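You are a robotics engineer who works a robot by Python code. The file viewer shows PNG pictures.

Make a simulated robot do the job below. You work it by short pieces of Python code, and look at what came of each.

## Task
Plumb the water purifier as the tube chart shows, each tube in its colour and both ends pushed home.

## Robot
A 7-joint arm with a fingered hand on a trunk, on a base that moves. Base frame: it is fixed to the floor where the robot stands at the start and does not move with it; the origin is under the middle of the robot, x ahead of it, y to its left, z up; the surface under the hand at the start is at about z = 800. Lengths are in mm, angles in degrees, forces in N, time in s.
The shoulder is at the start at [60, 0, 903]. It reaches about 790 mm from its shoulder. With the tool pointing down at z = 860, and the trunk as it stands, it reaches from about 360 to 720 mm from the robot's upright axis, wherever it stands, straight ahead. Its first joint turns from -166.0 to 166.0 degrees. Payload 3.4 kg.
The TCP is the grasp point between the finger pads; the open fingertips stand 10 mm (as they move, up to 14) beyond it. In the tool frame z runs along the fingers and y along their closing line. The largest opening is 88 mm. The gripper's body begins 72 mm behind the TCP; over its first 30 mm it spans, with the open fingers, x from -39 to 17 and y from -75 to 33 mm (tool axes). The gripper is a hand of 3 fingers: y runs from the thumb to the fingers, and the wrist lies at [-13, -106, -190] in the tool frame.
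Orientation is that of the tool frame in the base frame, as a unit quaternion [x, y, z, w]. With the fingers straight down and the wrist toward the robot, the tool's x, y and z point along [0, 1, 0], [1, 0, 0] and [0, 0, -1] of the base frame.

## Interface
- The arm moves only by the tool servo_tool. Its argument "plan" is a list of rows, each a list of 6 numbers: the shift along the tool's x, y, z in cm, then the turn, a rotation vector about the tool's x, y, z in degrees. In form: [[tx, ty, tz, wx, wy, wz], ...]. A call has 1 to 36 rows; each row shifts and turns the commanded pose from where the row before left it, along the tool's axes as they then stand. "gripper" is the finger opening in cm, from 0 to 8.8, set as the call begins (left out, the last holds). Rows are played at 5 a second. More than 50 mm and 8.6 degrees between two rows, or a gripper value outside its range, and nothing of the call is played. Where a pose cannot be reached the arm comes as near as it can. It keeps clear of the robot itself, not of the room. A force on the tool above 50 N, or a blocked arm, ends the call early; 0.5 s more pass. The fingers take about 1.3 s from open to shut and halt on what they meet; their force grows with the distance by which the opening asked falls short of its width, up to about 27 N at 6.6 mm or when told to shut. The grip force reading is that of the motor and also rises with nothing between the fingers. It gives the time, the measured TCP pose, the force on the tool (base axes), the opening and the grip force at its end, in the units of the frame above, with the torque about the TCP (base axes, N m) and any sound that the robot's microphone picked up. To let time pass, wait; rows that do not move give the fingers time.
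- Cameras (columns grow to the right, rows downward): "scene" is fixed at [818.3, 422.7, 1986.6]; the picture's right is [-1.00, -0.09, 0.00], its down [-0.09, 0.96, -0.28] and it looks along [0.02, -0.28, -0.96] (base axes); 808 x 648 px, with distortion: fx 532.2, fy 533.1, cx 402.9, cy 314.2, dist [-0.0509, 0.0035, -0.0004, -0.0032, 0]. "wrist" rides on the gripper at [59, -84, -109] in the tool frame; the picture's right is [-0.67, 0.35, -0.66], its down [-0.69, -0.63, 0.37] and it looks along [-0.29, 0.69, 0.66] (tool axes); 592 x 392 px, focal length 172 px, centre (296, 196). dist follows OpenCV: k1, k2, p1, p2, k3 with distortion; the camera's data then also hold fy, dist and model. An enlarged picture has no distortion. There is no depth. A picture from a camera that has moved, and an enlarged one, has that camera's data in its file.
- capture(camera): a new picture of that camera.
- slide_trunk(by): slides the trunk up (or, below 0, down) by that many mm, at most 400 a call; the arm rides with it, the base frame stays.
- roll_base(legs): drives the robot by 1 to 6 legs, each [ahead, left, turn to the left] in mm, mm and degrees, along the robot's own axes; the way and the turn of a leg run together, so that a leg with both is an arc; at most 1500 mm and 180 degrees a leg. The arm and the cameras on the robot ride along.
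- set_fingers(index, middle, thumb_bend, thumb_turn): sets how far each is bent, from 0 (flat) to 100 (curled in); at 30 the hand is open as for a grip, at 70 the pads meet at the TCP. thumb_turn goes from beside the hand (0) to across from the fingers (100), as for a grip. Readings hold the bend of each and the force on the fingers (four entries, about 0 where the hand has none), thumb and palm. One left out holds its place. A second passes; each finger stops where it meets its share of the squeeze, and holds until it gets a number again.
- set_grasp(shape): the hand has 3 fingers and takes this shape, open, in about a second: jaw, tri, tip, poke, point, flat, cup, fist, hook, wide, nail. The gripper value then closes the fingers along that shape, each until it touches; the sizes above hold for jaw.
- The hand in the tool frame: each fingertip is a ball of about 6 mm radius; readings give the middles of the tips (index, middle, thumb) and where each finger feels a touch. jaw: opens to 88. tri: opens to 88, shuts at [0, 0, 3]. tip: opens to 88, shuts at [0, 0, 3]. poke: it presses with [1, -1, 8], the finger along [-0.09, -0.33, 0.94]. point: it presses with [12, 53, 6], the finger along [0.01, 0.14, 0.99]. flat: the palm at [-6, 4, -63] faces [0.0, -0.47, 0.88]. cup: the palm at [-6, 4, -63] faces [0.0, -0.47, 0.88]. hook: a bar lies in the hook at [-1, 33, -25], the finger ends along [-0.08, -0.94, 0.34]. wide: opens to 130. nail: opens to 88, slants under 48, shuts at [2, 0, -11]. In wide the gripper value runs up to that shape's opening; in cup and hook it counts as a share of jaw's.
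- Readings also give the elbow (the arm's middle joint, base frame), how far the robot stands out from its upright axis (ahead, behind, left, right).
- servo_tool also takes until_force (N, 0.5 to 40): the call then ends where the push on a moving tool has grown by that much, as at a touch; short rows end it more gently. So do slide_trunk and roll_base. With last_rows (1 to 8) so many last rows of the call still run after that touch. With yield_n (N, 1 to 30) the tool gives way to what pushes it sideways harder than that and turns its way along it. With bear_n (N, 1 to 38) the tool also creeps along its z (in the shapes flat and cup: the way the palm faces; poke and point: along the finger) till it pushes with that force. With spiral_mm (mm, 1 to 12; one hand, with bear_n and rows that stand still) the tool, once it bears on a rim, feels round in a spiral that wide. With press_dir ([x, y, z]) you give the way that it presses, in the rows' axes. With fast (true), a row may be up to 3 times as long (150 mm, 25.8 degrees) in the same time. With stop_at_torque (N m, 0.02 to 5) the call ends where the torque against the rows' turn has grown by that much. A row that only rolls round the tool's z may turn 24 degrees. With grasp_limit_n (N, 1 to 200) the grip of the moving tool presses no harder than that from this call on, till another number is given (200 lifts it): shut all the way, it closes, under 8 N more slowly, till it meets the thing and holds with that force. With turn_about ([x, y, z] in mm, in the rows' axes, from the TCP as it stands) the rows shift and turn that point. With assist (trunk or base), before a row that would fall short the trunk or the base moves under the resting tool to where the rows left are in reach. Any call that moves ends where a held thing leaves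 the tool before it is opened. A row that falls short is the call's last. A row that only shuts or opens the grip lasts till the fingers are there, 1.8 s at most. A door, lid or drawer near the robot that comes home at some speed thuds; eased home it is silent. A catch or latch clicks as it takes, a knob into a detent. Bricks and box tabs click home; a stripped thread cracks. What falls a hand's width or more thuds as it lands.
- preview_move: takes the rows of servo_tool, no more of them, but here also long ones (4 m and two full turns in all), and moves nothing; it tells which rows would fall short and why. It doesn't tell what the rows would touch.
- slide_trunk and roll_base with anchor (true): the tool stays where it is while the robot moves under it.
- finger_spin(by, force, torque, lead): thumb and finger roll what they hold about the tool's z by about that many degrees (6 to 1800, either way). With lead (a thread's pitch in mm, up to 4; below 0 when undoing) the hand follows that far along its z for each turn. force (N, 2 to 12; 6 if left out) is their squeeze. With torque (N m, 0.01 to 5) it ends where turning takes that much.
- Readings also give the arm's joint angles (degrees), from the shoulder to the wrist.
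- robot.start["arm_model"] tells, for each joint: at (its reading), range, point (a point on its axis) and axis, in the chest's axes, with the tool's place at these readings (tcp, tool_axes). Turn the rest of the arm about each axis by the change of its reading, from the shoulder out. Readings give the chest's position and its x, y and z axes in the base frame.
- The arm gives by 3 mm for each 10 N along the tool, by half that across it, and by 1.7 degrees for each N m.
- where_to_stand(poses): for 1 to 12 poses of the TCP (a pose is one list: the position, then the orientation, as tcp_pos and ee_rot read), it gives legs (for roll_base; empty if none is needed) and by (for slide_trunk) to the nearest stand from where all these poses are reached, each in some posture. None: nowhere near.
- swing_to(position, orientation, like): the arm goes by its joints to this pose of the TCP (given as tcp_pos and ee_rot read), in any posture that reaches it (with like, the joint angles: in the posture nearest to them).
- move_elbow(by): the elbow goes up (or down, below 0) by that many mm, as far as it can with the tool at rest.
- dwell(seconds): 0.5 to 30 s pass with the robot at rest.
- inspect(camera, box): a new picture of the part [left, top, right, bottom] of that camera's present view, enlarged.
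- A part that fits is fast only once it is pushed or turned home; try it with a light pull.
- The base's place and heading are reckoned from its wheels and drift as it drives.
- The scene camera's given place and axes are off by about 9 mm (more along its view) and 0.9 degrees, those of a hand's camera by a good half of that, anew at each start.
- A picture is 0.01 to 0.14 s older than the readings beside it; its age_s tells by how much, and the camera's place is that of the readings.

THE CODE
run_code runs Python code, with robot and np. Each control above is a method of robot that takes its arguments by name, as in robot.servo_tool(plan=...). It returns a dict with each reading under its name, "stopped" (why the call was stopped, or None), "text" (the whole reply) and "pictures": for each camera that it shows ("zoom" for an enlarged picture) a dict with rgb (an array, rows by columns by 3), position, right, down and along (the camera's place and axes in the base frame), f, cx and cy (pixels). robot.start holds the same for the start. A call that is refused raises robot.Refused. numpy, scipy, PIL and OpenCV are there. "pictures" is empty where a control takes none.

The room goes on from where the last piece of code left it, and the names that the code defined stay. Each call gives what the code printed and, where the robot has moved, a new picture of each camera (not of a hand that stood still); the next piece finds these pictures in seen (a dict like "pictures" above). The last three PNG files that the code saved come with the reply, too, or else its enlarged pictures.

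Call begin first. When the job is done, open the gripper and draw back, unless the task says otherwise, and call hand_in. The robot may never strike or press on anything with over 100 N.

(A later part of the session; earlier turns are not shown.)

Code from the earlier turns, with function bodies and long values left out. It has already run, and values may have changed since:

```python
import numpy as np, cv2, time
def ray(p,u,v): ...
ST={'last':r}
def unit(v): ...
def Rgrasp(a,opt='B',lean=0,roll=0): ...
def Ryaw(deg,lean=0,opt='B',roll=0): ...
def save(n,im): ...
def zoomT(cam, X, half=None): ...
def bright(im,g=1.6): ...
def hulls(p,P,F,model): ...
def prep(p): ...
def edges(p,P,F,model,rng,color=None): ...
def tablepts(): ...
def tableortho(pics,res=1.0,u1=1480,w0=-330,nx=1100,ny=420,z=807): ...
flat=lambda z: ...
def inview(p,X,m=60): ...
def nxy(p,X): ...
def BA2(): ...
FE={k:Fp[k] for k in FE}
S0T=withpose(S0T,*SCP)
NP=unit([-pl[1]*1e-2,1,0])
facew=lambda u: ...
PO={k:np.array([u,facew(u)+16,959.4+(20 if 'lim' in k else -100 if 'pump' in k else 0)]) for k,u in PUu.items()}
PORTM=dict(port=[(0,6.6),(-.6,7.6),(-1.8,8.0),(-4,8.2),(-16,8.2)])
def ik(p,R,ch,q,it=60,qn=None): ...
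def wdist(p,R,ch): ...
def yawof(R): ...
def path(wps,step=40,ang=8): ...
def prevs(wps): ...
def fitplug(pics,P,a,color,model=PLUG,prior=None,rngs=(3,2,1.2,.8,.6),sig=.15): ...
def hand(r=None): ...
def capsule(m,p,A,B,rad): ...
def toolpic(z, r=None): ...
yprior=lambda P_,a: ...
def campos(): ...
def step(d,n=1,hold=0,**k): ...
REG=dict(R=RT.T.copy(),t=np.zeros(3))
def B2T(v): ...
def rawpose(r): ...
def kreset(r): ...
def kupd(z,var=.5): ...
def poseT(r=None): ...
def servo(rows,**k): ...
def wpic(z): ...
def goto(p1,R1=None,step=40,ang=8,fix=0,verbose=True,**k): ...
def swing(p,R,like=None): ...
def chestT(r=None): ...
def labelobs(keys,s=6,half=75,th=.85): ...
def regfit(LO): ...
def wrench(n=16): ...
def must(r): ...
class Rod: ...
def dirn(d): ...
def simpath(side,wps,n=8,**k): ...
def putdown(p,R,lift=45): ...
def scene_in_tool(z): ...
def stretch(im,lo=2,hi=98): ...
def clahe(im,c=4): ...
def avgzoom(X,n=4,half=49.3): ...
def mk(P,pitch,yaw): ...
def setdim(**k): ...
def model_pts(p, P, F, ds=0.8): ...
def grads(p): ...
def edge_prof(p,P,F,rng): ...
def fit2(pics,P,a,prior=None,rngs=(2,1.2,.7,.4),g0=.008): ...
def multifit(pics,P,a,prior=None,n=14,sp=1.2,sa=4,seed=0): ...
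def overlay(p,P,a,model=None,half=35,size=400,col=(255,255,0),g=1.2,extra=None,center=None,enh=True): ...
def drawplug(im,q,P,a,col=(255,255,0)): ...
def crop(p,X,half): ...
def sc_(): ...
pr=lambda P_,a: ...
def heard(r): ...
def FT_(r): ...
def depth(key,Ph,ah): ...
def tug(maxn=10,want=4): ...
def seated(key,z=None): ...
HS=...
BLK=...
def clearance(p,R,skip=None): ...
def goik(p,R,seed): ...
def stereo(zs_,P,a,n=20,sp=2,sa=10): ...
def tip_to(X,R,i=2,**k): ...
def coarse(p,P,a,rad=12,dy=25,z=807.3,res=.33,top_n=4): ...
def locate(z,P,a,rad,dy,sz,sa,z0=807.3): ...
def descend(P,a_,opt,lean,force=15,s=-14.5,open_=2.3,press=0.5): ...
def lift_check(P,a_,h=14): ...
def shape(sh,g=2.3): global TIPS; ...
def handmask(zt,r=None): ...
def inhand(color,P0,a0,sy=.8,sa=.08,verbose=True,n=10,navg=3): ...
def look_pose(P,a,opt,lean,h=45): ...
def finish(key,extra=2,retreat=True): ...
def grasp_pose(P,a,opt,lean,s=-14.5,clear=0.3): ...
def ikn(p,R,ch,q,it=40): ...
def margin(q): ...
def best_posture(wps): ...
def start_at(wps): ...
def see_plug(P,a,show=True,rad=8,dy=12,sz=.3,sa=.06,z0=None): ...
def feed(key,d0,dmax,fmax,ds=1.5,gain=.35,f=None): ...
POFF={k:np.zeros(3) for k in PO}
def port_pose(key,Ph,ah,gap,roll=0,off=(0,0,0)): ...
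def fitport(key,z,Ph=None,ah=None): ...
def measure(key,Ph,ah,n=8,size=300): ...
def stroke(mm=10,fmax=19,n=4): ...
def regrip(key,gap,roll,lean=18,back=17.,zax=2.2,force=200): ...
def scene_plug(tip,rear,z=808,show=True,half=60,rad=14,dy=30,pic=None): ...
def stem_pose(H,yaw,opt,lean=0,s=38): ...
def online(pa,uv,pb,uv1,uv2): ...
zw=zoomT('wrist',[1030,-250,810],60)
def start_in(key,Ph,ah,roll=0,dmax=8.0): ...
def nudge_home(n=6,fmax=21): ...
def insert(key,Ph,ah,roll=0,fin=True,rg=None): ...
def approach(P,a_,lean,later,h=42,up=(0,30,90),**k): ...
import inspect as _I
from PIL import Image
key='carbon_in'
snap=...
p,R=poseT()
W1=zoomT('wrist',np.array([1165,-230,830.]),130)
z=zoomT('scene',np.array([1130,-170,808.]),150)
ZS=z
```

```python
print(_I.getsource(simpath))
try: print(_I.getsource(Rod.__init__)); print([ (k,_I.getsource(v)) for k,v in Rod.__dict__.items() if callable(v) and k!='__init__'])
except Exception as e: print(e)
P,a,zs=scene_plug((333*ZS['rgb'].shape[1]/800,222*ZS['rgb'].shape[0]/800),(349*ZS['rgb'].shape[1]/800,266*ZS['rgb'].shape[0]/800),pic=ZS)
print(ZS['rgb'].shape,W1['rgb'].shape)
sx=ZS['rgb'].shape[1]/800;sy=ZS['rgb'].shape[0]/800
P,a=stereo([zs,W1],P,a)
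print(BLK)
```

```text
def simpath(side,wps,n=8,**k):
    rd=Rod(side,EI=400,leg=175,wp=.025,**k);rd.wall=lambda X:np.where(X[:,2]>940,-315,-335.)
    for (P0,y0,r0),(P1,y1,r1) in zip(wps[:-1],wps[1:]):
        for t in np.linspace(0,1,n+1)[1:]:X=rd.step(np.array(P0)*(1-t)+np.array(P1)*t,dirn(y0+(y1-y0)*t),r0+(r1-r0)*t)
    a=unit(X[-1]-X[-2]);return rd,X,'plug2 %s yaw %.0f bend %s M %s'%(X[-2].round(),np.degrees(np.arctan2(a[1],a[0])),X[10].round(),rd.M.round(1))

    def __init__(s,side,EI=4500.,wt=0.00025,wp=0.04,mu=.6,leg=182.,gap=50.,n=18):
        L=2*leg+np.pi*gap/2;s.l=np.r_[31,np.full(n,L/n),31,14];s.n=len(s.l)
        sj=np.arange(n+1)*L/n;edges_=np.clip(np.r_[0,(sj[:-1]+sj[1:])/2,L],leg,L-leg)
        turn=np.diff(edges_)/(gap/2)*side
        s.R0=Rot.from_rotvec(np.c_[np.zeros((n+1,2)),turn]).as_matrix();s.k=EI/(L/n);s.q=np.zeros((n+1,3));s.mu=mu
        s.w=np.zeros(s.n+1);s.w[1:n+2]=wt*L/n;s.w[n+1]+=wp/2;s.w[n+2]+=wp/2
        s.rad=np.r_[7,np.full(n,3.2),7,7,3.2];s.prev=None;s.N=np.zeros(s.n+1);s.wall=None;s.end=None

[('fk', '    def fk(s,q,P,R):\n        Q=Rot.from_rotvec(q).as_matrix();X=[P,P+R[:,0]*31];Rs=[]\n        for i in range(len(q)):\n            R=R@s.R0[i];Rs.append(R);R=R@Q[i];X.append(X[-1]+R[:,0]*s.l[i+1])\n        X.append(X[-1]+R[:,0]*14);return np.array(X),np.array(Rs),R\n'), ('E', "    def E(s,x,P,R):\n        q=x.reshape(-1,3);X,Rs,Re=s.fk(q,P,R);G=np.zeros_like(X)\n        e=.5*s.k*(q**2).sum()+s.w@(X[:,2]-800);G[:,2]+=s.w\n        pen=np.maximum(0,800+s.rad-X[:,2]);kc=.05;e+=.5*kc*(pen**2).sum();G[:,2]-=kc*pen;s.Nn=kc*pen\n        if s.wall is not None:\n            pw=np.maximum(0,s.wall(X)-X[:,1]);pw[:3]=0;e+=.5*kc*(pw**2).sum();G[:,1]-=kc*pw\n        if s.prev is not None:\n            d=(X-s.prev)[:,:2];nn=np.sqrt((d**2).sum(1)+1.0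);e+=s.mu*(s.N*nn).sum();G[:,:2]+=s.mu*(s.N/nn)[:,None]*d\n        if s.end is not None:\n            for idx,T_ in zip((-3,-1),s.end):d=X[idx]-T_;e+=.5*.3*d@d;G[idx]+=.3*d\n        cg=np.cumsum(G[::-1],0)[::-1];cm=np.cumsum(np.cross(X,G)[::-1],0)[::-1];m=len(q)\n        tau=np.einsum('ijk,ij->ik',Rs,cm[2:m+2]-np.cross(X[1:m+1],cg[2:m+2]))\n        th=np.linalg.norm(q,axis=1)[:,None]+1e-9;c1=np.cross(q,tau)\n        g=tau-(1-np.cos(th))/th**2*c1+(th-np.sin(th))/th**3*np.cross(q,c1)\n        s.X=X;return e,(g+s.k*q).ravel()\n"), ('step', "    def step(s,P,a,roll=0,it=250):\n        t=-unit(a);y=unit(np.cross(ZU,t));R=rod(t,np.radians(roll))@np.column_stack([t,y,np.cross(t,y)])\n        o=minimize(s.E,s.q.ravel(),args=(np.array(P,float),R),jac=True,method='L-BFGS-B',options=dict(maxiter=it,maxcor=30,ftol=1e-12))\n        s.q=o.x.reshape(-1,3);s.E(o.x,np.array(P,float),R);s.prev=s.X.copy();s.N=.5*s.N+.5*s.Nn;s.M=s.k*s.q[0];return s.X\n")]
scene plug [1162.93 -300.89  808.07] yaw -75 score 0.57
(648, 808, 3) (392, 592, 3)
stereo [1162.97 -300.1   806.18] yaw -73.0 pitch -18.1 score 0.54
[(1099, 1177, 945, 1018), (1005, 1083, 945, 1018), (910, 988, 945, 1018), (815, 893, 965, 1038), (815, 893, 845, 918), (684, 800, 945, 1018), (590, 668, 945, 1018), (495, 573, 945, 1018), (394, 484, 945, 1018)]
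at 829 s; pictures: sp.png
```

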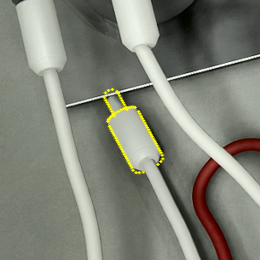

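```python
W4=(P.copy(),a.copy())
shape('jaw',2.6)
w=[(np.array([1235,-130,930.]),Ryaw(-55,20)),(np.array([1225,-190,880.]),Ryaw(-50,20))]
print(prevs(w),[wdist(*x,chestT()) for x in w])
must(goto(*w[0],step=30));z1=avgzoom(P-8*a,2,55)[0]
must(goto(*w[1],step=20));z2=avgzoom(P-8*a,2,55)[0]
P1,a1=stereo([zs,z1,z2],P,a)
save('a',np.hstack([overlay(z,P1,a1,size=300)[0] for z in (zs,z1,z2)]))
```

```text
every row is in reach [np.float64(499.21946357420563), np.float64(516.0260933719827)]
goto [1235.98 -131.17  930.04] err [ 0.98 -1.17  0.04] 0.5 deg stop None F [0.18 0.47 0.  ] q [-46.8, 52.7, 20.3, 72.9, 118.1, -72.8, -29.6] elb [1018.  100. 1243.]
goto [1226.63 -189.98  880.28] err [1.63 0.02 0.28] 0.4 deg stop None F [-0.98 -0.05  0.6 ] q [-43.7, 61.3, 16.2, 65.8, 115.0, -63.2, -35.1] elb [1022.   77. 1205.]
stereo [1163.25 -300.83  806.83] yaw -72.3 pitch -18.1 score 0.47
at 835 s; pictures: scene, wrist, a.png
```

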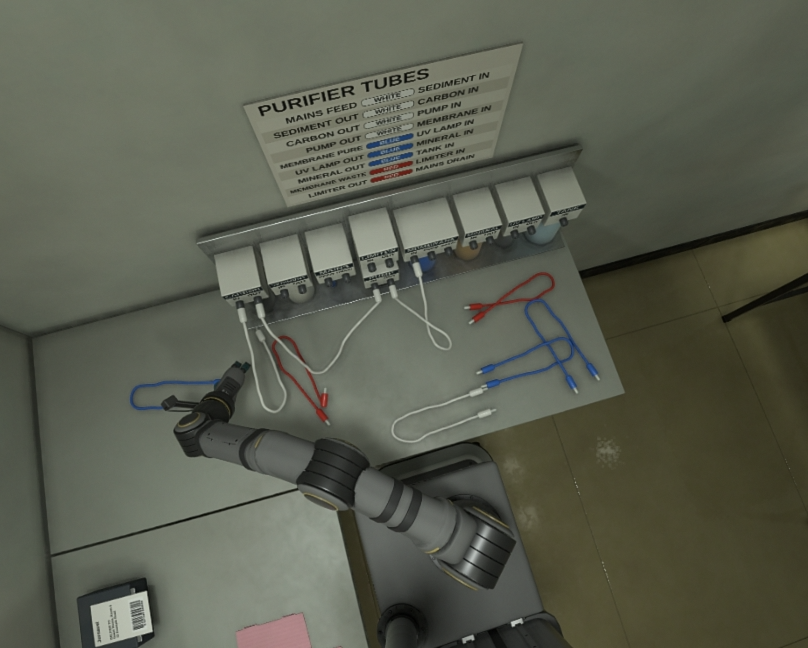

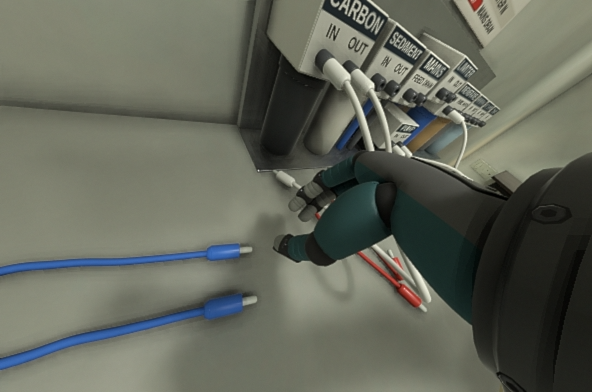

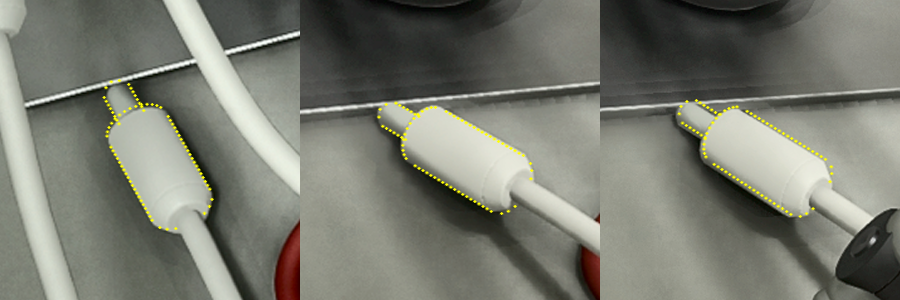

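```python
W4=(P1.copy(),a1.copy());P,a=P1,a1
def curve3(pa,uvs,pb,poly_):
    out=[]
    poly_=np.array(poly_,float);t=np.linspace(0,len(poly_)-1,200);pp=np.c_[np.interp(t,range(len(poly_)),poly_[:,0]),np.interp(t,range(len(poly_)),poly_[:,1])]
    rb=[ray(pb,*q) for q in pp]
    for uv in uvs:
        o,d=ray(pa,*uv);best=None
        for o2,d2 in rb:
            n=np.cross(d,d2);ds=abs((o2-o)@n)/np.linalg.norm(n);s_=np.cross(o2-o,d2)@n/(n@n)
            if best is None or ds<best[0]:best=(ds,o+d*s_)
        out.append(best[1])
    return np.array(out)
S_=lambda L:[(x*808/800,y*648/800) for x,y in L]
UPL=curve3(W1,[(268,45),(300,85),(335,135),(365,185),(410,240)],ZS,S_([(299,205),(311,270),(322,330),(332,420),(347,480),(375,497)]));print(UPL.round())
LOL=curve3(W1,[(275,172),(320,187),(380,207),(415,225),(440,246)],ZS,S_([(350,266),(370,315),(385,360),(400,410),(408,440),(400,475),(375,497)]));print(LOL.round())
T3L=curve3(W1,[(311,28),(350,72),(385,115),(410,150),(430,180)],ZS,S_([(347,190),(365,230),(400,275),(440,325),(465,355),(490,371)]));print(T3L.round())
def dens(C,n=60):
    t=np.linspace(0,len(C)-1,n);return np.array([np.interp(t,range(len(C)),C[:,k]) for k in range(3)]).T
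def tubeclear(p,R,C):
    C=dens(C);return min((round(float(np.linalg.norm(C-(p+R@np.array(c,float)),axis=1).min()-rad-3),1),i) for i,(c,rad) in enumerate(HS))
ch=chestT();print(ch[0])
for yw in (-72,-60,-50):
  for ln in (14,22):
    for rl in (0,-8):
        aa=unit([np.cos(np.radians(yw)),np.sin(np.radians(yw)),-np.tan(np.radians(18))]);R=Rgrasp(aa,'B',ln,rl);p=P-15*a-R@[-1,0,3]
        wr=p+R@[-13,-106,-190];print(yw,ln,rl,'wrist',wr.round(),'horiz %.0f'%np.hypot(wr[0]-845,wr[1]-245),clearance(p,R)[1:],tubeclear(p,R,UPL),tubeclear(p,R,T3L))
```

```text
[[1157. -275.  957.]
 [1159. -241.  947.]
 [1162. -201.  933.]
 [1167. -164.  919.]
 [1169. -117.  905.]]
[[1154. -271.  816.]
 [1142. -225.  829.]
 [1130. -166.  851.]
 [1125. -131.  858.]
 [1140. -101.  881.]]
[[1119. -276.  959.]
 [1108. -242.  937.]
 [1090. -211.  905.]
 [1074. -184.  872.]
 [1052. -160.  831.]]
[ 845.    303.68 1110.14]
-72 14 0 wrist [1260. -256. 1005.] horiz 651 [(14.0, 'table', 0), (14.4, 'table', 6)] (16.4, 14) (45.7, 10)
-72 14 -8 wrist [1282. -243.  989.] horiz 655 [(16.2, 'table', 0), (17.2, 'table', 1)] (32.3, 14) (49.5, 10)
-72 22 0 wrist [1252. -230. 1003.] horiz 626 [(13.9, 'table', 1), (14.5, 'table', 6)] (9.6, 14) (42.6, 10)
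-72 22 -8 wrist [1272. -218.  988.] horiz 630 [(16.1, 'table', 1), (17.0, 'table', 0)] (24.0, 14) (46.1, 10)
-60 14 0 wrist [1251. -236. 1005.] horiz 629 [(14.0, 'table', 0), (14.4, 'table', 6)] (9.9, 14) (46.1, 10)
-60 14 -8 wrist [1270. -219.  989.] horiz 629 [(16.2, 'table', 0), (17.2, 'table', 1)] (23.0, 14) (48.4, 10)
-60 22 0 wrist [1238. -212. 1003.] horiz 603 [(13.9, 'table', 1), (14.5, 'table', 6)] (-0.5, 14) (42.4, 10)
-60 22 -8 wrist [1256. -196.  988.] horiz 603 [(16.1, 'table', 1), (17.0, 'table', 0)] (11.3, 14) (44.1, 10)
-50 14 0 wrist [1241. -220. 1005.] horiz 611 [(14.0, 'cans', 4), (14.0, 'table', 0)] (2.7, 14) (47.0, 10)
-50 14 -8 wrist [1257. -201.  989.] horiz 607 [(16.2, 'table', 0), (17.2, 'table', 1)] (13.1, 14) (47.8, 10)
-50 22 0 wrist [1224. -200. 1003.] horiz 584 [(13.9, 'table', 1), (14.5, 'table', 6)] (-10.2, 14) (40.8, 14)
-50 22 -8 wrist [1238. -181.  988.] horiz 580 [(16.1, 'table', 1), (17.0, 'table', 0)] (-0.9, 14) (43.3, 10)
at 835 s; pictures: none, as the robot has not moved
```

```python
print(ST['last']['text'])
print(REG)
z=zoomT('scene',np.array([950,200,500.]),330);save('a',bright(z['rgb'],1.6))
```

```text
time: 835.2
tcp_pos: [1213.0, 266.9, 879.9]
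ee_rot: [0.953, -0.249, 0.17, 0.043]
force: [-0.9, -0.4, 0.6]
wrist_torque: [0.0, -0.02, 0.01]
gripper_width: 25.4
finger_force: 0.1
shape: jaw
bend: [58.0, 59.0, 58.0, 100.0]
finger forces: [0.1, 0.0, 0.1, 0.0, 0.0, 0.0]
fingertips: [[4.8, 19.9, 3.7], [-9.3, 19.0, 3.8], [-0.5, -18.9, 2.1]]
joint angles: [-43.7, 61.3, 16.2, 65.8, 115.0, -63.2, -35.1]
elbow: [925.8, 439.5, 1204.8]
joints allow a turn about the tool's z of: [40.0, -120.0]
trunk travel left (down, up): [-584.0, 6.0]
robot x, y, heading: [677.8, 592.6, -68.8]
stands out: [525.0, 274.0, 484.0, 276.0]
chest position: [678.5, 589.9, 1109.6]
chest axes: [[0.3645, -0.9312, 0.0002], [0.9312, 0.3645, -0.0013], [0.0011, 0.0007, 1.0]]
{'R': array([[ 0.93,  0.36,  0.  ],
       [-0.36,  0.93,  0.  ],
       [ 0.  ,  0.  ,  1.  ]]), 't': array([-0.28, -2.66,  0.54])}
at 835 s; pictures: a.png
```

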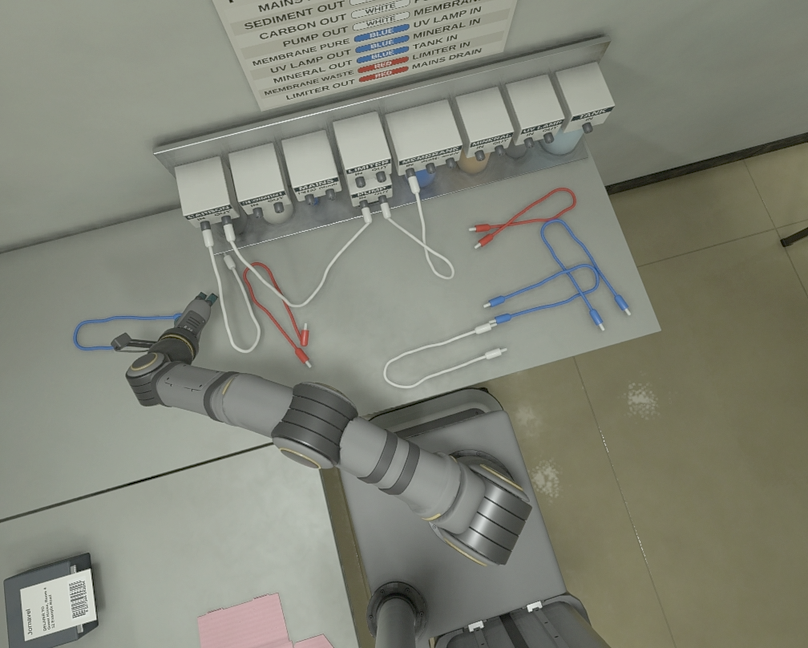

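```python
must(goto([1225,-110,950],Ryaw(-50,20),step=30,verbose=False))
must(goto([1130,60,960],Ryaw(-20,5),step=40))
zw=zoomT('wrist',np.array([950,120,650.]),330);Image.fromarray(bright(zw['rgb'],1.6)).resize((1184,784)).save('w1.png')
z=zoomT('scene',np.array([930,130,700.]),190);save('a',bright(z['rgb'],1.6));ZB=z
```

```text
goto [1129.28   60.62  957.93] err [-0.72  0.62 -2.07] 0.4 deg stop None F [-0.26 -0.11  0.3 ] q [-42.6, 11.5, 34.1, 130.1, 124.0, -56.8, -42.7] elb [ 912.  203. 1362.]
Traceback (most recent call last):
  File "code109", line 3, in <module>
    zw=zoomT('wrist',np.array([950,120,650.]),330);Image.fromarray(bright(zw['rgb'],1.6)).resize((1184,784)).save('w1.png')
  File "code17", line 11, in zoomT
    z=robot.inspect(camera=cam,box=[float(u-half),float(v-half*ar),float(u+half),float(v+half*ar)])['pictures']['zoom']
      ~~~~~~~~~~~~~^^^^^^^^^^^^^^^^^^^^^^^^^^^^^^^^^^^^^^^^^^^^^^^^^^^^^^^^^^^^^^^^^^^^^^^^^^^^^^^^
Refused: -68.0 is not a number from 0 to 592
at 838 s; pictures: scene, wrist
```

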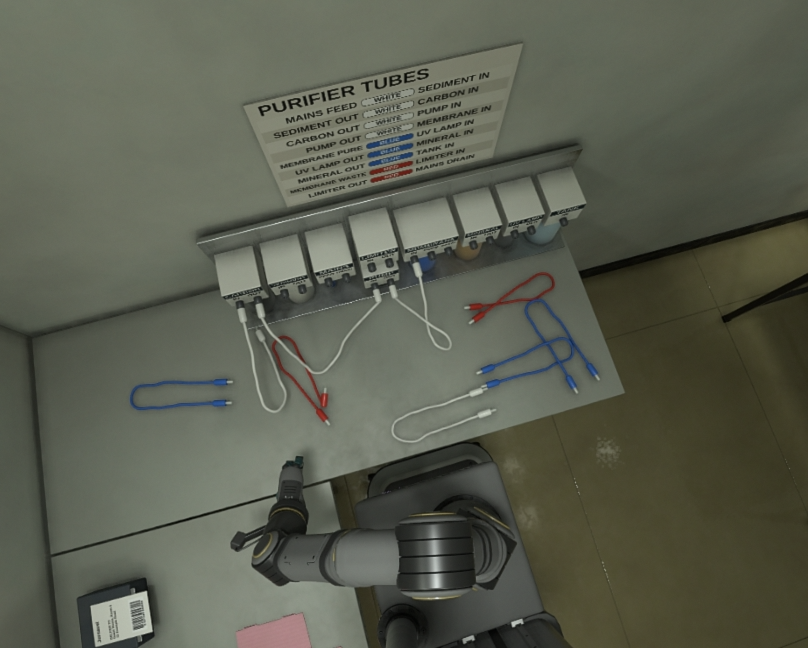

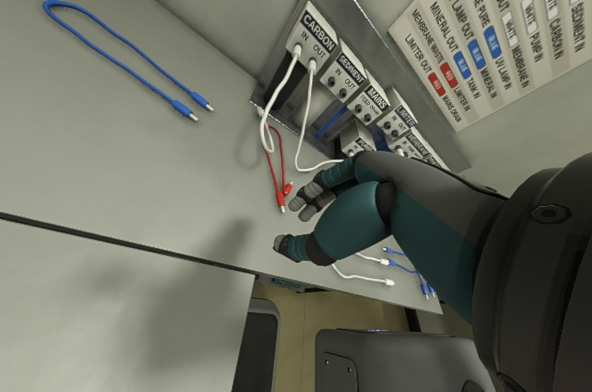

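```python
z=robot.inspect(camera='wrist',box=[200,250,400,391])['pictures']['zoom'];Image.fromarray(bright(z['rgb'],2.0)).resize((1184,784)).save('w1.png')
z=robot.inspect(camera='scene',box=[300,430,440,542])['pictures']['zoom'];Image.fromarray(bright(z['rgb'],2.0)).save('s1.png')
```

```text
at 838 s; pictures: w1.png, s1.png
```

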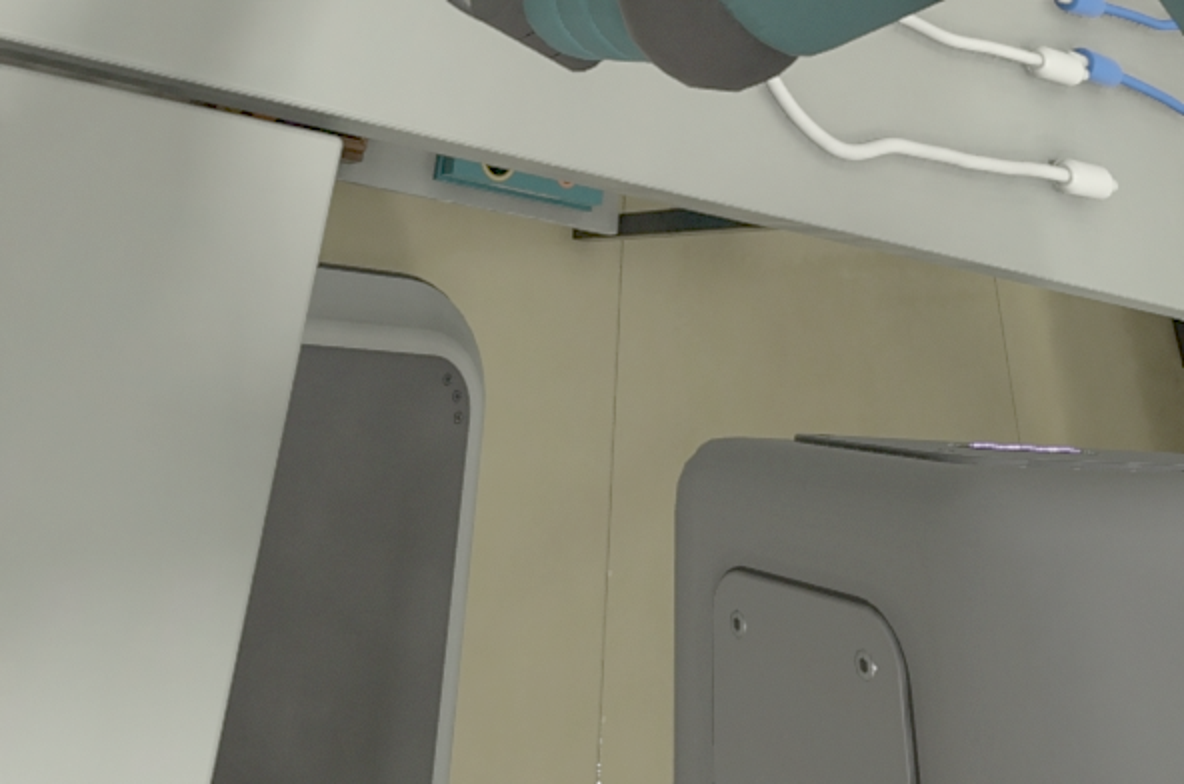

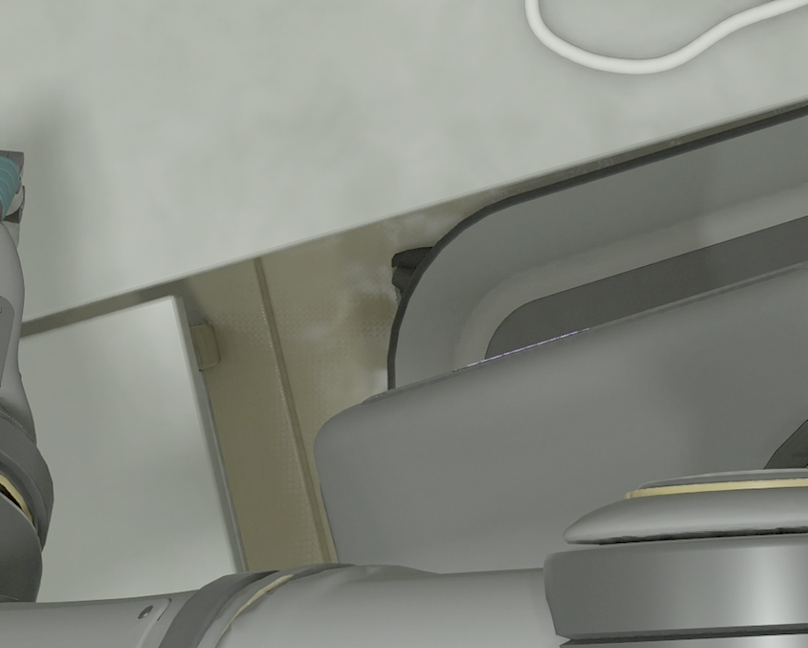

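```python
zs_=robot.inspect(camera='scene',box=[300,430,440,542])['pictures']['zoom'];zw_=robot.inspect(camera='wrist',box=[200,250,400,391])['pictures']['zoom']
print(zw_['rgb'].shape)
def toT(z):
    z=dict(z)
    for k in('right','down','along'):z[k]=REG['R']@np.array(z[k])
    z['position']=REG['R']@np.array(z['position'])+REG['t'];return z
A=toT(zs_);B=toT(zw_);print(A['position'],B['position'],S0T['position'])
sc=zw_['rgb'].shape[1]/1184,zw_['rgb'].shape[0]/784
Bp=lambda x,y:(x*sc[0],y*sc[1])
for nm,q in dict(edge=(700,205),basefront=(360,268),baseL=(480,400),shelf=(480,210),shelfcorner=(618,233),foot=(575,235),chestfront=(750,437),chestL=(677,600),t2edge=(280,450)).items():
    o,d=ray(B,*Bp(*q));print(nm,[(o+d*(z_-o[2])/d[2]).round().tolist() for z_ in (0,200,800)])
for nm,q in dict(edge=(600,163),basefront=(660,160),baseL=(390,380),chestfront=(450,368),chestL=(325,500),leg=(218,350)).items():
    o,d=ray(A,*q);print(nm,[(o+d*(z_-o[2])/d[2]).round().tolist() for z_ in (0,200,800,1000)])
```

```text
(392, 592, 3)
[ 915.3    97.38 1987.14] [1205.89  120.28 1071.74] [ 921.97  102.31 2012.74]
edge [[194.0, -82.0, 0.0], [383.0, -44.0, 200.0], [949.0, 69.0, 800.0]]
basefront [[684.0, 45.0, 0.0], [781.0, 59.0, 200.0], [1074.0, 101.0, 800.0]]
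baseL [[517.0, 150.0, 0.0], [645.0, 144.0, 200.0], [1031.0, 128.0, 800.0]]
shelf [[544.0, -28.0, 0.0], [668.0, -1.0, 200.0], [1038.0, 83.0, 800.0]]
shelfcorner [[336.0, -31.0, 0.0], [498.0, -2.0, 200.0], [985.0, 82.0, 800.0]]
foot [[404.0, -20.0, 0.0], [553.0, 6.0, 200.0], [1003.0, 85.0, 800.0]]
chestfront [[109.0, 167.0, 0.0], [314.0, 158.0, 200.0], [928.0, 132.0, 800.0]]
chestL [[230.0, 315.0, 0.0], [412.0, 279.0, 200.0], [959.0, 170.0, 800.0]]
t2edge [[733.0, 199.0, 0.0], [822.0, 184.0, 200.0], [1086.0, 140.0, 800.0]]
edge [[901.0, 68.0, 0.0], [902.0, 71.0, 200.0], [907.0, 80.0, 800.0], [908.0, 83.0, 1000.0]]
basefront [[864.0, 76.0, 0.0], [869.0, 78.0, 200.0], [884.0, 85.0, 800.0], [890.0, 87.0, 1000.0]]
baseL [[1062.0, 157.0, 0.0], [1047.0, 151.0, 200.0], [1003.0, 133.0, 800.0], [988.0, 127.0, 1000.0]]
chestfront [[1024.0, 160.0, 0.0], [1013.0, 154.0, 200.0], [981.0, 135.0, 800.0], [970.0, 129.0, 1000.0]]
chestL [[1119.0, 213.0, 0.0], [1098.0, 202.0, 200.0], [1037.0, 167.0, 800.0], [1016.0, 155.0, 1000.0]]
leg [[1161.0, 110.0, 0.0], [1136.0, 109.0, 200.0], [1062.0, 105.0, 800.0], [1037.0, 104.0, 1000.0]]
at 838 s; pictures: 1331_zoom.png, 1332_zoom.png
```

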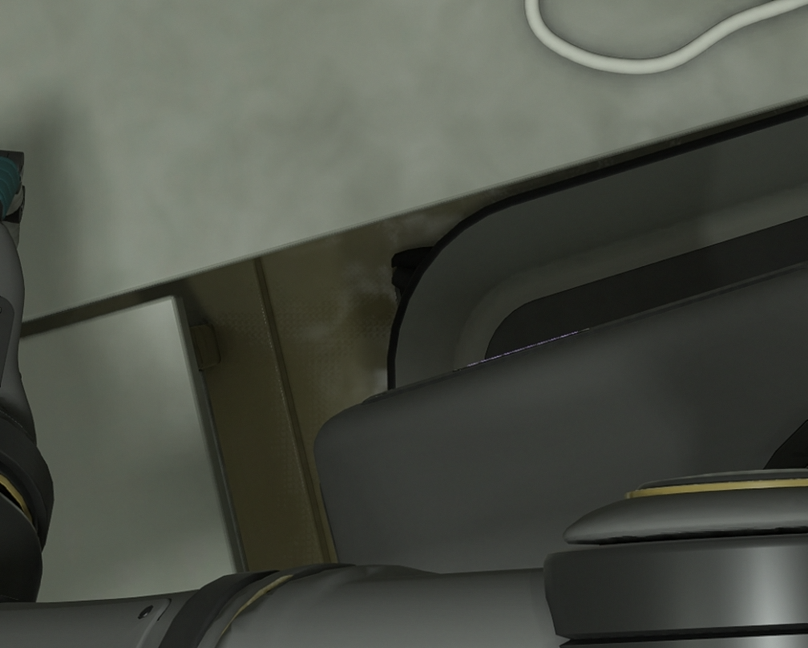

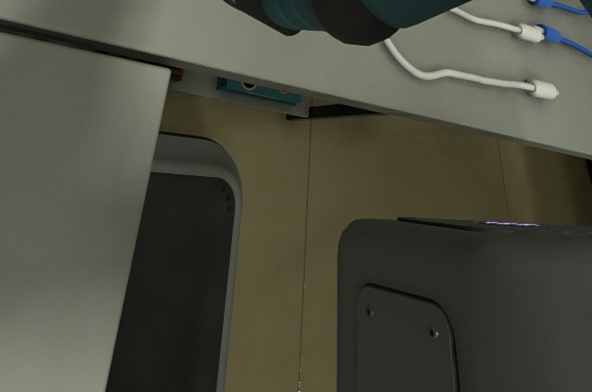

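```python
import linecache,re
def findsrc(name):
    out=[]
    for k,v in linecache.cache.items():
        if k.startswith('code') and len(v)>2:
            s=''.join(v[2])
            for m in re.finditer(r'^def %s\(.*?(?=^\S|\Z)'%name,s,re.S|re.M):out.append((k,m.group(0)))
    return out
for k,s in findsrc('toT'):print(k,s)
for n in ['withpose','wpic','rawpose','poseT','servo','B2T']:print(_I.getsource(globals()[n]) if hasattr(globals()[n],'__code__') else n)
print(list(FE.keys()))
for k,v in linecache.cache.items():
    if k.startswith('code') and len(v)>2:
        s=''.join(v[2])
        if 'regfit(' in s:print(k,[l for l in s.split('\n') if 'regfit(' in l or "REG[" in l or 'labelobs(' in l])
print([n for n in ('A','B','sc','S_','z1','z2','w','ch') if any(re.search(r'(?<![\w.\'])%s(?![\w\'=])'%n,'') for _ in [0])])
import types
used=set()
for n,f in list(globals().items()):
    if isinstance(f,types.FunctionType) and f.__code__.co_filename.startswith('code'):
        def walk(c):
            import dis
            for i in dis.get_instructions(c):
                if i.opname=='LOAD_GLOBAL':used.add(i.argval)
            for k in c.co_consts:
                if isinstance(k,types.CodeType):walk(k)
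        walk(f.__code__)
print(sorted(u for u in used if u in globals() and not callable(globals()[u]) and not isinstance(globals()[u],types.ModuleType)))
```

```text
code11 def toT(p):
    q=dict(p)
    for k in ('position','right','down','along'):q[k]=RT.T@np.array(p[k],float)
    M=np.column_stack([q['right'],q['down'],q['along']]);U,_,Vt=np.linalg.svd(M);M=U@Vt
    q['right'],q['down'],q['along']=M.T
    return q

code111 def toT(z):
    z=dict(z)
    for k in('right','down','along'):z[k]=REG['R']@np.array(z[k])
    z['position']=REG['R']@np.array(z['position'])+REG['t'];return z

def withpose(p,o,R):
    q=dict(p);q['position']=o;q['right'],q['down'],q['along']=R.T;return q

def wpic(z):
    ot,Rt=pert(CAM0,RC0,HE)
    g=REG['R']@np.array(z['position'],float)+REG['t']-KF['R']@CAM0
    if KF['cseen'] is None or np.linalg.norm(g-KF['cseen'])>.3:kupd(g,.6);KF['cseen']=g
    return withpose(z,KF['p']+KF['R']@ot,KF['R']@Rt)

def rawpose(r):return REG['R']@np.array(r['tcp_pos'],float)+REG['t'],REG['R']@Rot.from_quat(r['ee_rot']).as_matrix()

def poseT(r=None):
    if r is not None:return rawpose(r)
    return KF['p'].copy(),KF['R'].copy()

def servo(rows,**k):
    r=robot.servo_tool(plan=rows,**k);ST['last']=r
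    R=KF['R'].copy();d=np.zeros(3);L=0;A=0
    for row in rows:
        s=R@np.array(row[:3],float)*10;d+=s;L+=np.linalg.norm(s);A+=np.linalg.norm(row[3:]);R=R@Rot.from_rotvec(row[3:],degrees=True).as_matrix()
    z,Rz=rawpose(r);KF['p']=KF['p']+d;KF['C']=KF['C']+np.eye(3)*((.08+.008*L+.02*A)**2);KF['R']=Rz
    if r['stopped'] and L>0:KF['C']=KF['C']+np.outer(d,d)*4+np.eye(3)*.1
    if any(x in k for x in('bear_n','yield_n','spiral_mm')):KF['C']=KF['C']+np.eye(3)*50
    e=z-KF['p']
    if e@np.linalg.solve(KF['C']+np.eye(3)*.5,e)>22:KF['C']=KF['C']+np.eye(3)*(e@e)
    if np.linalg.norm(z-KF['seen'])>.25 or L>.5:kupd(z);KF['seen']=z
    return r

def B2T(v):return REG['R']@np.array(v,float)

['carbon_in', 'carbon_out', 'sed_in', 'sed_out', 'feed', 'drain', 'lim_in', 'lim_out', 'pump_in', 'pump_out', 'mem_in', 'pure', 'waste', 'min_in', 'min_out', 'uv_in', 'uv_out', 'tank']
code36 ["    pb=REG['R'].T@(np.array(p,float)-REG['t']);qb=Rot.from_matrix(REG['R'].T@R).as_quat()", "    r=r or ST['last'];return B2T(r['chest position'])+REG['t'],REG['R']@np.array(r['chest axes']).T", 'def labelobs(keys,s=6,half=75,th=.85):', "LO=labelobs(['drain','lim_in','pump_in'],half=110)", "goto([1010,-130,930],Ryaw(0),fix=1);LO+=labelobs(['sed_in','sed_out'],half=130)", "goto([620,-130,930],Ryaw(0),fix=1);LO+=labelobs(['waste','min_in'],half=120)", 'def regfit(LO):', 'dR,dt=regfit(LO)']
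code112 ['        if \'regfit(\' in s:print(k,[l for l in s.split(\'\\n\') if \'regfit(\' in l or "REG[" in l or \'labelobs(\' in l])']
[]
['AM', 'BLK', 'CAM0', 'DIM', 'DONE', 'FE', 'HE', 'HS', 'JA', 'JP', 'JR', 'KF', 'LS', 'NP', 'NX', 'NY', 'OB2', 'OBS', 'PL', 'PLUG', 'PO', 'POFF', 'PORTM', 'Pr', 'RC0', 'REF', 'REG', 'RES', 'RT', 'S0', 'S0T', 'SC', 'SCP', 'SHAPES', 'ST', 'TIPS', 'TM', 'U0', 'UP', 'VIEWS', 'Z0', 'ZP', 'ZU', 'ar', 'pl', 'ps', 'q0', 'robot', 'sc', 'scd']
at 838 s; pictures: none, as the robot has not moved
```

```python
exec(findsrc('toT')[0][1])
import dis
for n,f in list(globals().items()):
    if isinstance(f,types.FunctionType) and f.__code__.co_filename.startswith('code'):
        g={i.argval for i in dis.get_instructions(f.__code__) if i.opname=='LOAD_GLOBAL'}&{'sc','ar','pl','ps','q0'}
        if g:print(n,g)
def regviews(us=(1010,)):
    LO=[]
    for u in us:
        must(goto([u,-90,960],Ryaw(0),fix=1,verbose=False))
        ks=sorted(FE,key=lambda k:abs(FE[k][0]-u-20))[:3];LO+=labelobs(ks,half=130)
    return LO
print(prevs([([1010,-90,960],Ryaw(0))]))
LO0=regviews((1080,930));dR0,dt0=regfit(LO0)
save('a',np.zeros((8,8,3),'u1'))
```

```text
fk {'q0'}
BA2 {'pl'}
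facew {'pl'}
sc_ {'ar', 'ps'}
Bp {'sc'}
every row is in reach
carbon_in 0.98 [ 0.55  0.   -0.1 ] | carbon_out 0.98 [ 0.45  0.   -0.02] | sed_in 0.97 [0.33 0.   0.11] | sed_out 0.94 [0.33 0.   0.24] | 
sed_in 0.98 [ 0.21  0.   -0.3 ] | sed_out 0.97 [ 0.27  0.   -0.35] | feed 0.98 [ 0.39  0.   -0.44] | drain 0.96 [ 0.4  0.  -0.5] | lim_in 0.97 [ 0.37  0.   -0.67] | 
reg [-0.47 -0.75  0.27  0.25] rms 0.2130216933020972
at 842 s; pictures: scene, wrist, a.png
```

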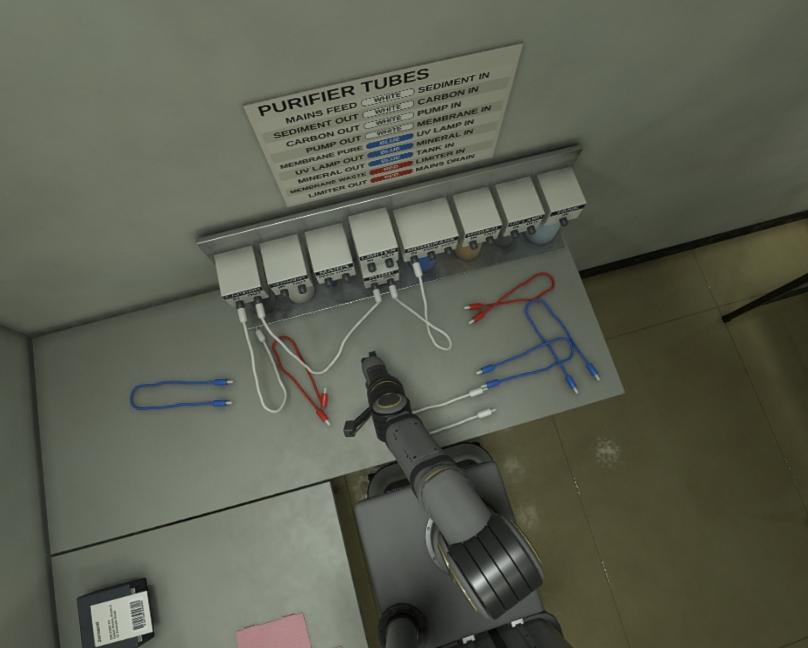

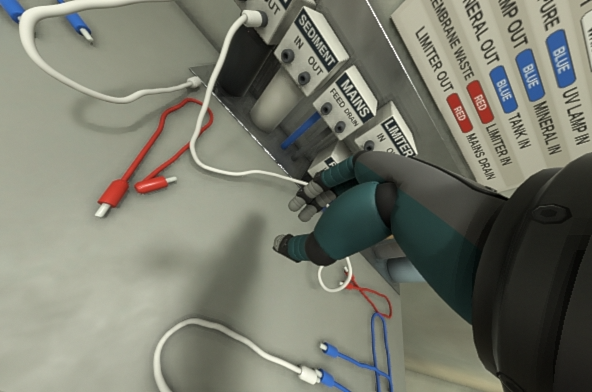

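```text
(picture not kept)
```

```python
r=robot.roll_base(legs=[[26,26,0]]);kreset(r);print(r['stopped'],r['robot x, y, heading'],chestT()[0],heard(r))
LO1=regviews((930,1080));dR1,dt1=regfit(LO1)
save('a',np.zeros((8,8,3),'u1'))
```

```text
None [712.5, 577.4, -68.8] [ 873.09  279.24 1109.74] []
sed_in 0.98 [ 1.23  0.   -0.57] | sed_out 0.98 [ 1.22  0.   -0.53] | feed 0.98 [ 1.25  0.   -0.46] | drain 0.96 [ 1.22  0.   -0.41] | 
carbon_in 0.99 [1.65 0.   0.37] | carbon_out 0.98 [1.67 0.   0.46] | sed_in 0.97 [1.77 0.   0.57] | sed_out 0.95 [1.93 0.   0.7 ] | 
reg [-1.66 -1.53  0.09  0.48] rms 0.4152098817459056
at 846 s; pictures: scene, wrist, a.png
```

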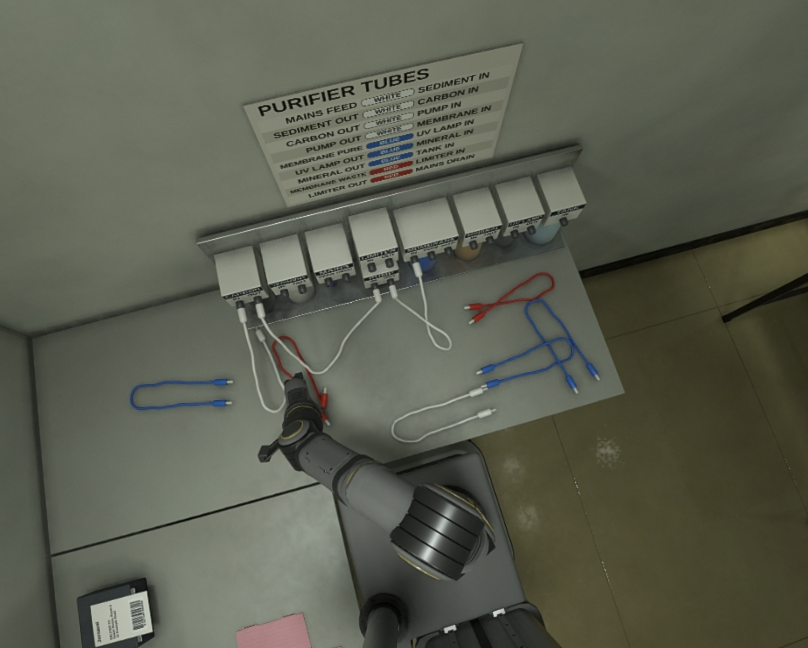

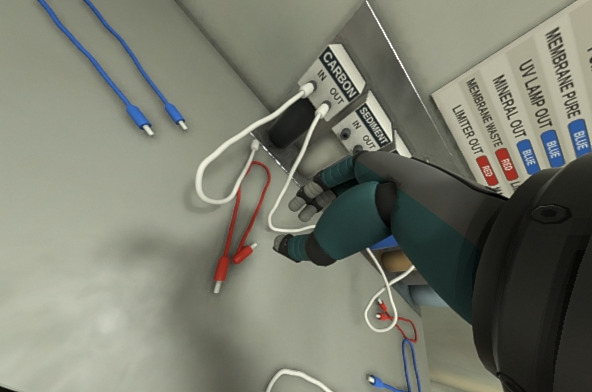

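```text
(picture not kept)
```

```python
REG['t']=REG['t']+[-1.15,0,0];kreset(ST['last'])
must(goto([1090,-40,1030],Ryaw(-20,10),step=40,verbose=False))
must(goto([1225,-70,1030],Ryaw(-50,15),step=40,verbose=False))
r=robot.slide_trunk(by=-95);kreset(r);print(poseT()[0],chestT()[0],r['stopped'])
P,a=W4;ch=chestT()
def gpose3(P,a,yw,ln,rl,s=-15,zt=3.0):
    pit=np.arcsin(a[2]);aa=np.array([np.cos(np.radians(yw))*np.cos(pit),np.sin(np.radians(yw))*np.cos(pit),np.sin(pit)])
    R=Rgrasp(aa,'B',ln,rl);return P+s*a-R@[-2,0,zt],R
for yw in (-66,-60,-55):
  for ln in (18,22):
    for rl in (0,-5):
        p,R=gpose3(P,a,yw,ln,rl);print(yw,ln,rl,'%.0f'%wdist(p,R,ch),clearance(p,R)[:2],tubeclear(p,R,UPL),(p+R@[62,-91,-116]).round(),(p+np.array([[5,19,3.5],[-9,19,3.5],[0,-19,2]])@R.T)[:,2].round(1))
```

```text
[1225.65  -73.19  936.34] [ 871.02  277.67 1016.54] None
-66 18 0 590 [(11.2, 'carbon_in', 14), (14.5, 'table', 0)] (9.6, 14) [1268. -309.  930.] [811.  811.  812.5]
-66 18 -5 592 [(12.8, 'table', 6), (15.8, 'table', 0)] (18.6, 14) [1277. -302.  922.] [812.5 812.6 810.9]
-66 22 0 578 [(12.2, 'carbon_in', 14), (14.0, 'table', 1)] (5.3, 14) [1265. -301.  935.] [811.5 810.5 812.6]
-66 22 -5 579 [(12.9, 'table', 6), (15.4, 'table', 1)] (13.7, 14) [1274. -294.  927.] [813.  812.1 811. ]
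-60 18 0 579 [(10.1, 'carbon_in', 14), (14.5, 'table', 0)] (5.3, 14) [1270. -297.  930.] [811.  811.  812.5]
-60 18 -5 580 [(12.8, 'table', 6), (15.8, 'table', 0)] (13.3, 14) [1278. -289.  922.] [812.5 812.6 810.9]
-60 22 0 566 [(11.3, 'carbon_in', 14), (14.0, 'table', 1)] (0.1, 14) [1266. -290.  935.] [811.5 810.5 812.6]
-60 22 -5 566 [(12.9, 'table', 6), (15.4, 'table', 1)] (7.6, 14) [1274. -282.  927.] [813.  812.1 811. ]
-55 18 0 570 [(9.3, 'carbon_in', 14), (14.5, 'table', 0)] (1.3, 14) [1270. -288.  930.] [811.  811.  812.5]
-55 18 -5 569 [(12.8, 'table', 6), (15.8, 'table', 0)] (8.5, 14) [1278. -279.  922.] [812.5 812.6 810.9]
-55 22 0 557 [(10.7, 'carbon_in', 14), (14.0, 'table', 1)] (-4.6, 14) [1265. -281.  935.] [811.5 810.5 812.6]
-55 22 -5 556 [(12.9, 'table', 6), (15.4, 'table', 1)] (2.2, 14) [1273. -272.  927.] [813.  812.1 811. ]
at 851 s; pictures: scene, wrist
```

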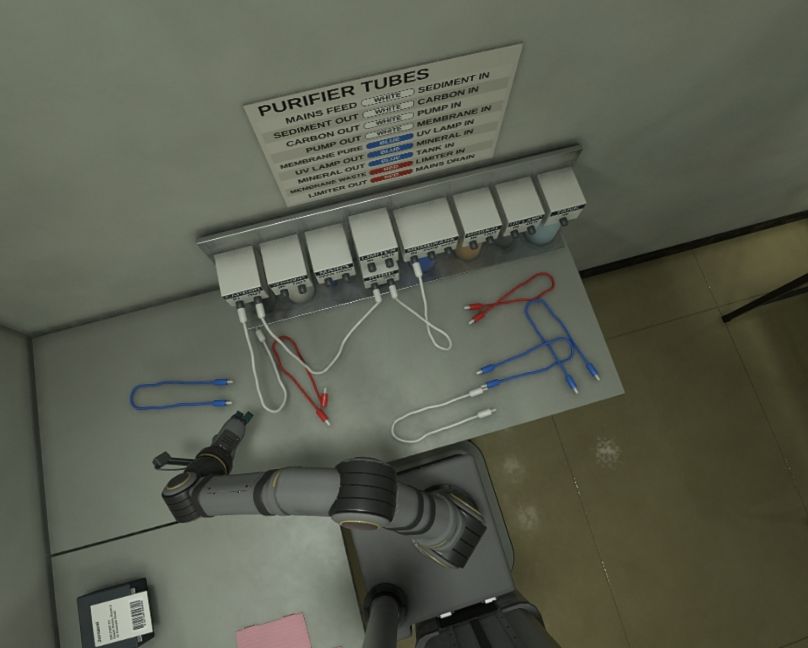

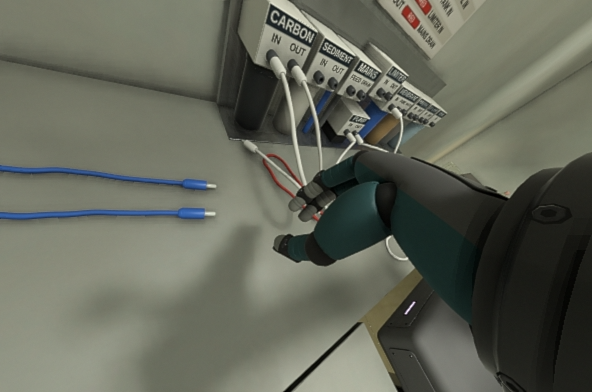

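```python
gp=gpose3(P,a,-58,22,-3)
w=[(gp[0]+[60,70,60],gp[1]),(gp[0]+[35,30,30],gp[1]),(gp[0]+[10,8,20],gp[1]),(gp[0]+[0,0,16],gp[1]),gp]
print(prevs(w));print([(round(wdist(*x,ch)),tubeclear(*x,UPL),clearance(*x)[0]) for x in w])
must(goto(*w[0],step=30));z1=avgzoom(P-8*a,2,55)[0]
must(goto(*w[1],step=10,fix=1));z2=avgzoom(P-8*a,2,55)[0]
P1,a1=stereo([z1,z2],P,a)
save('a',np.hstack([overlay(z,P1,a1,size=300)[0] for z in (z1,z2)]))
```

```text
every row is in reach
[(558, (20.1, 5), (50.7, 'carbon_in', 4)), (564, (9.6, 10), (25.4, 'carbon_in', 9)), (563, (12.1, 12), (23.5, 'carbon_in', 9)), (562, (5.4, 14), (16.4, 'carbon_in', 14)), (562, (2.7, 14), (13.6, 'table', 6))]
goto [1223.11 -218.6   872.4 ] err [ 3.09  0.07 -2.22] 0.4 deg stop None F [ 0.29 -0.65  0.  ] q [-41.9, 66.4, 25.2, 39.1, 119.1, -93.2, -60.7] elb [1050.   45. 1095.]
goto [1193.94 -258.71  844.94] err [-1.08 -0.04  0.32] 0.3 deg stop None F [-0.54 -0.01  1.5 ] q [-37.5, 70.6, 24.5, 36.5, 117.9, -88.4, -63.4] elb [1040.   26. 1073.]
stereo [1166.36 -297.63  811.07] yaw -74.6 pitch -20.4 score 0.69
at 856 s; pictures: scene, wrist, a.png
```

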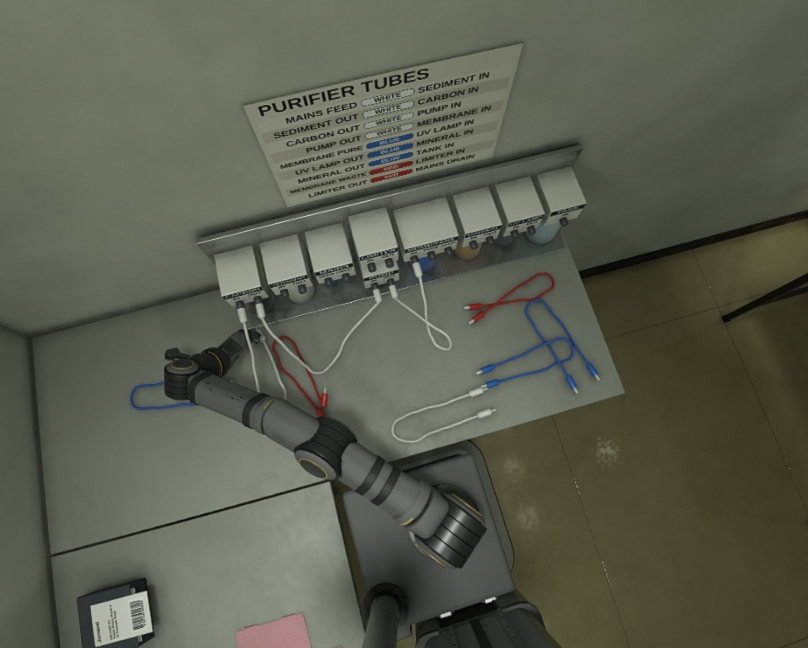

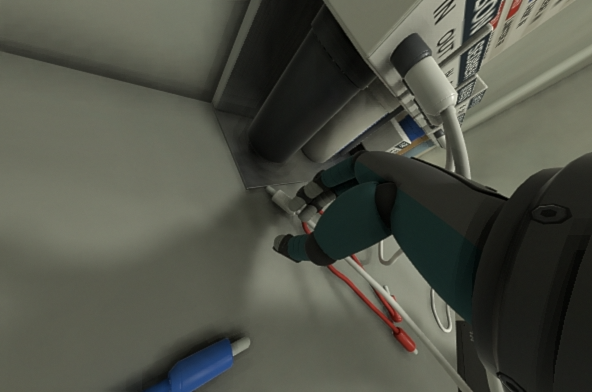

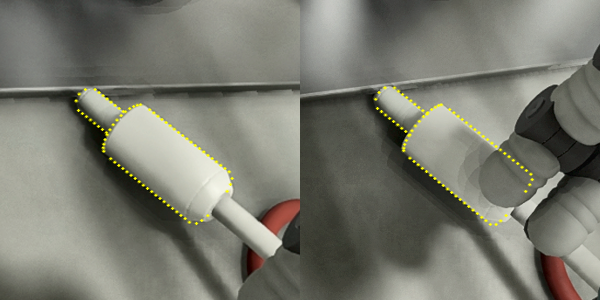

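```python
def fixz(zs_,P,a,z0,sz=.3,pit=None):
    pr=lambda P_,a_:[(P_[2]-z0)/sz]+([] if pit is None else [(a_[2]-np.sin(np.radians(pit)))/.04])
    o=multifit([crop(z,P-8*a,60) for z in zs_],P,a,pr,n=14,sp=1.5,sa=6);P1,a1=o[:2]
    print('fit',P1,'yaw %.1f pitch %.1f score %.2f'%(np.degrees(np.arctan2(a1[1],a1[0])),np.degrees(np.arcsin(a1[2])),o[2]));return P1,a1
must(goto(gp[0]+[10,8,21],gp[1],step=8,verbose=False));must(goto(gp[0]+[0,0,17],gp[1],step=4,fix=1))
z3=avgzoom(P-8*a,2,55)[0];z3['mask']=handmask(toolpic(dict(z3)))['mask']
P1,a1=fixz([z3],P,a,807.6,pit=-19)
save('a',overlay(z3,P1,a1,size=400)[0]);hand()
```

```text
goto [1159.98 -288.46  831.57] err [-0.04  0.21 -0.04] 0.6 deg stop None F [-0.53  0.85 -0.6 ] q [-33.4, 72.0, 23.9, 36.3, 116.8, -85.3, -66.1] elb [1027.   14. 1067.]
fit [1163.91 -300.38  807.86] yaw -73.1 pitch -19.5 score 0.78
w 25.4 ff 0.1 [0.1, 0.0, 0.1, 0.0, 0.1, 0.2] tips [[4.8, 19.9, 3.7], [-9.3, 19.0, 3.8], [-0.5, -18.9, 2.1]] touch None F [-0.53  0.85 -0.6 ] stop None []
at 860 s; pictures: scene, wrist, a.png
```

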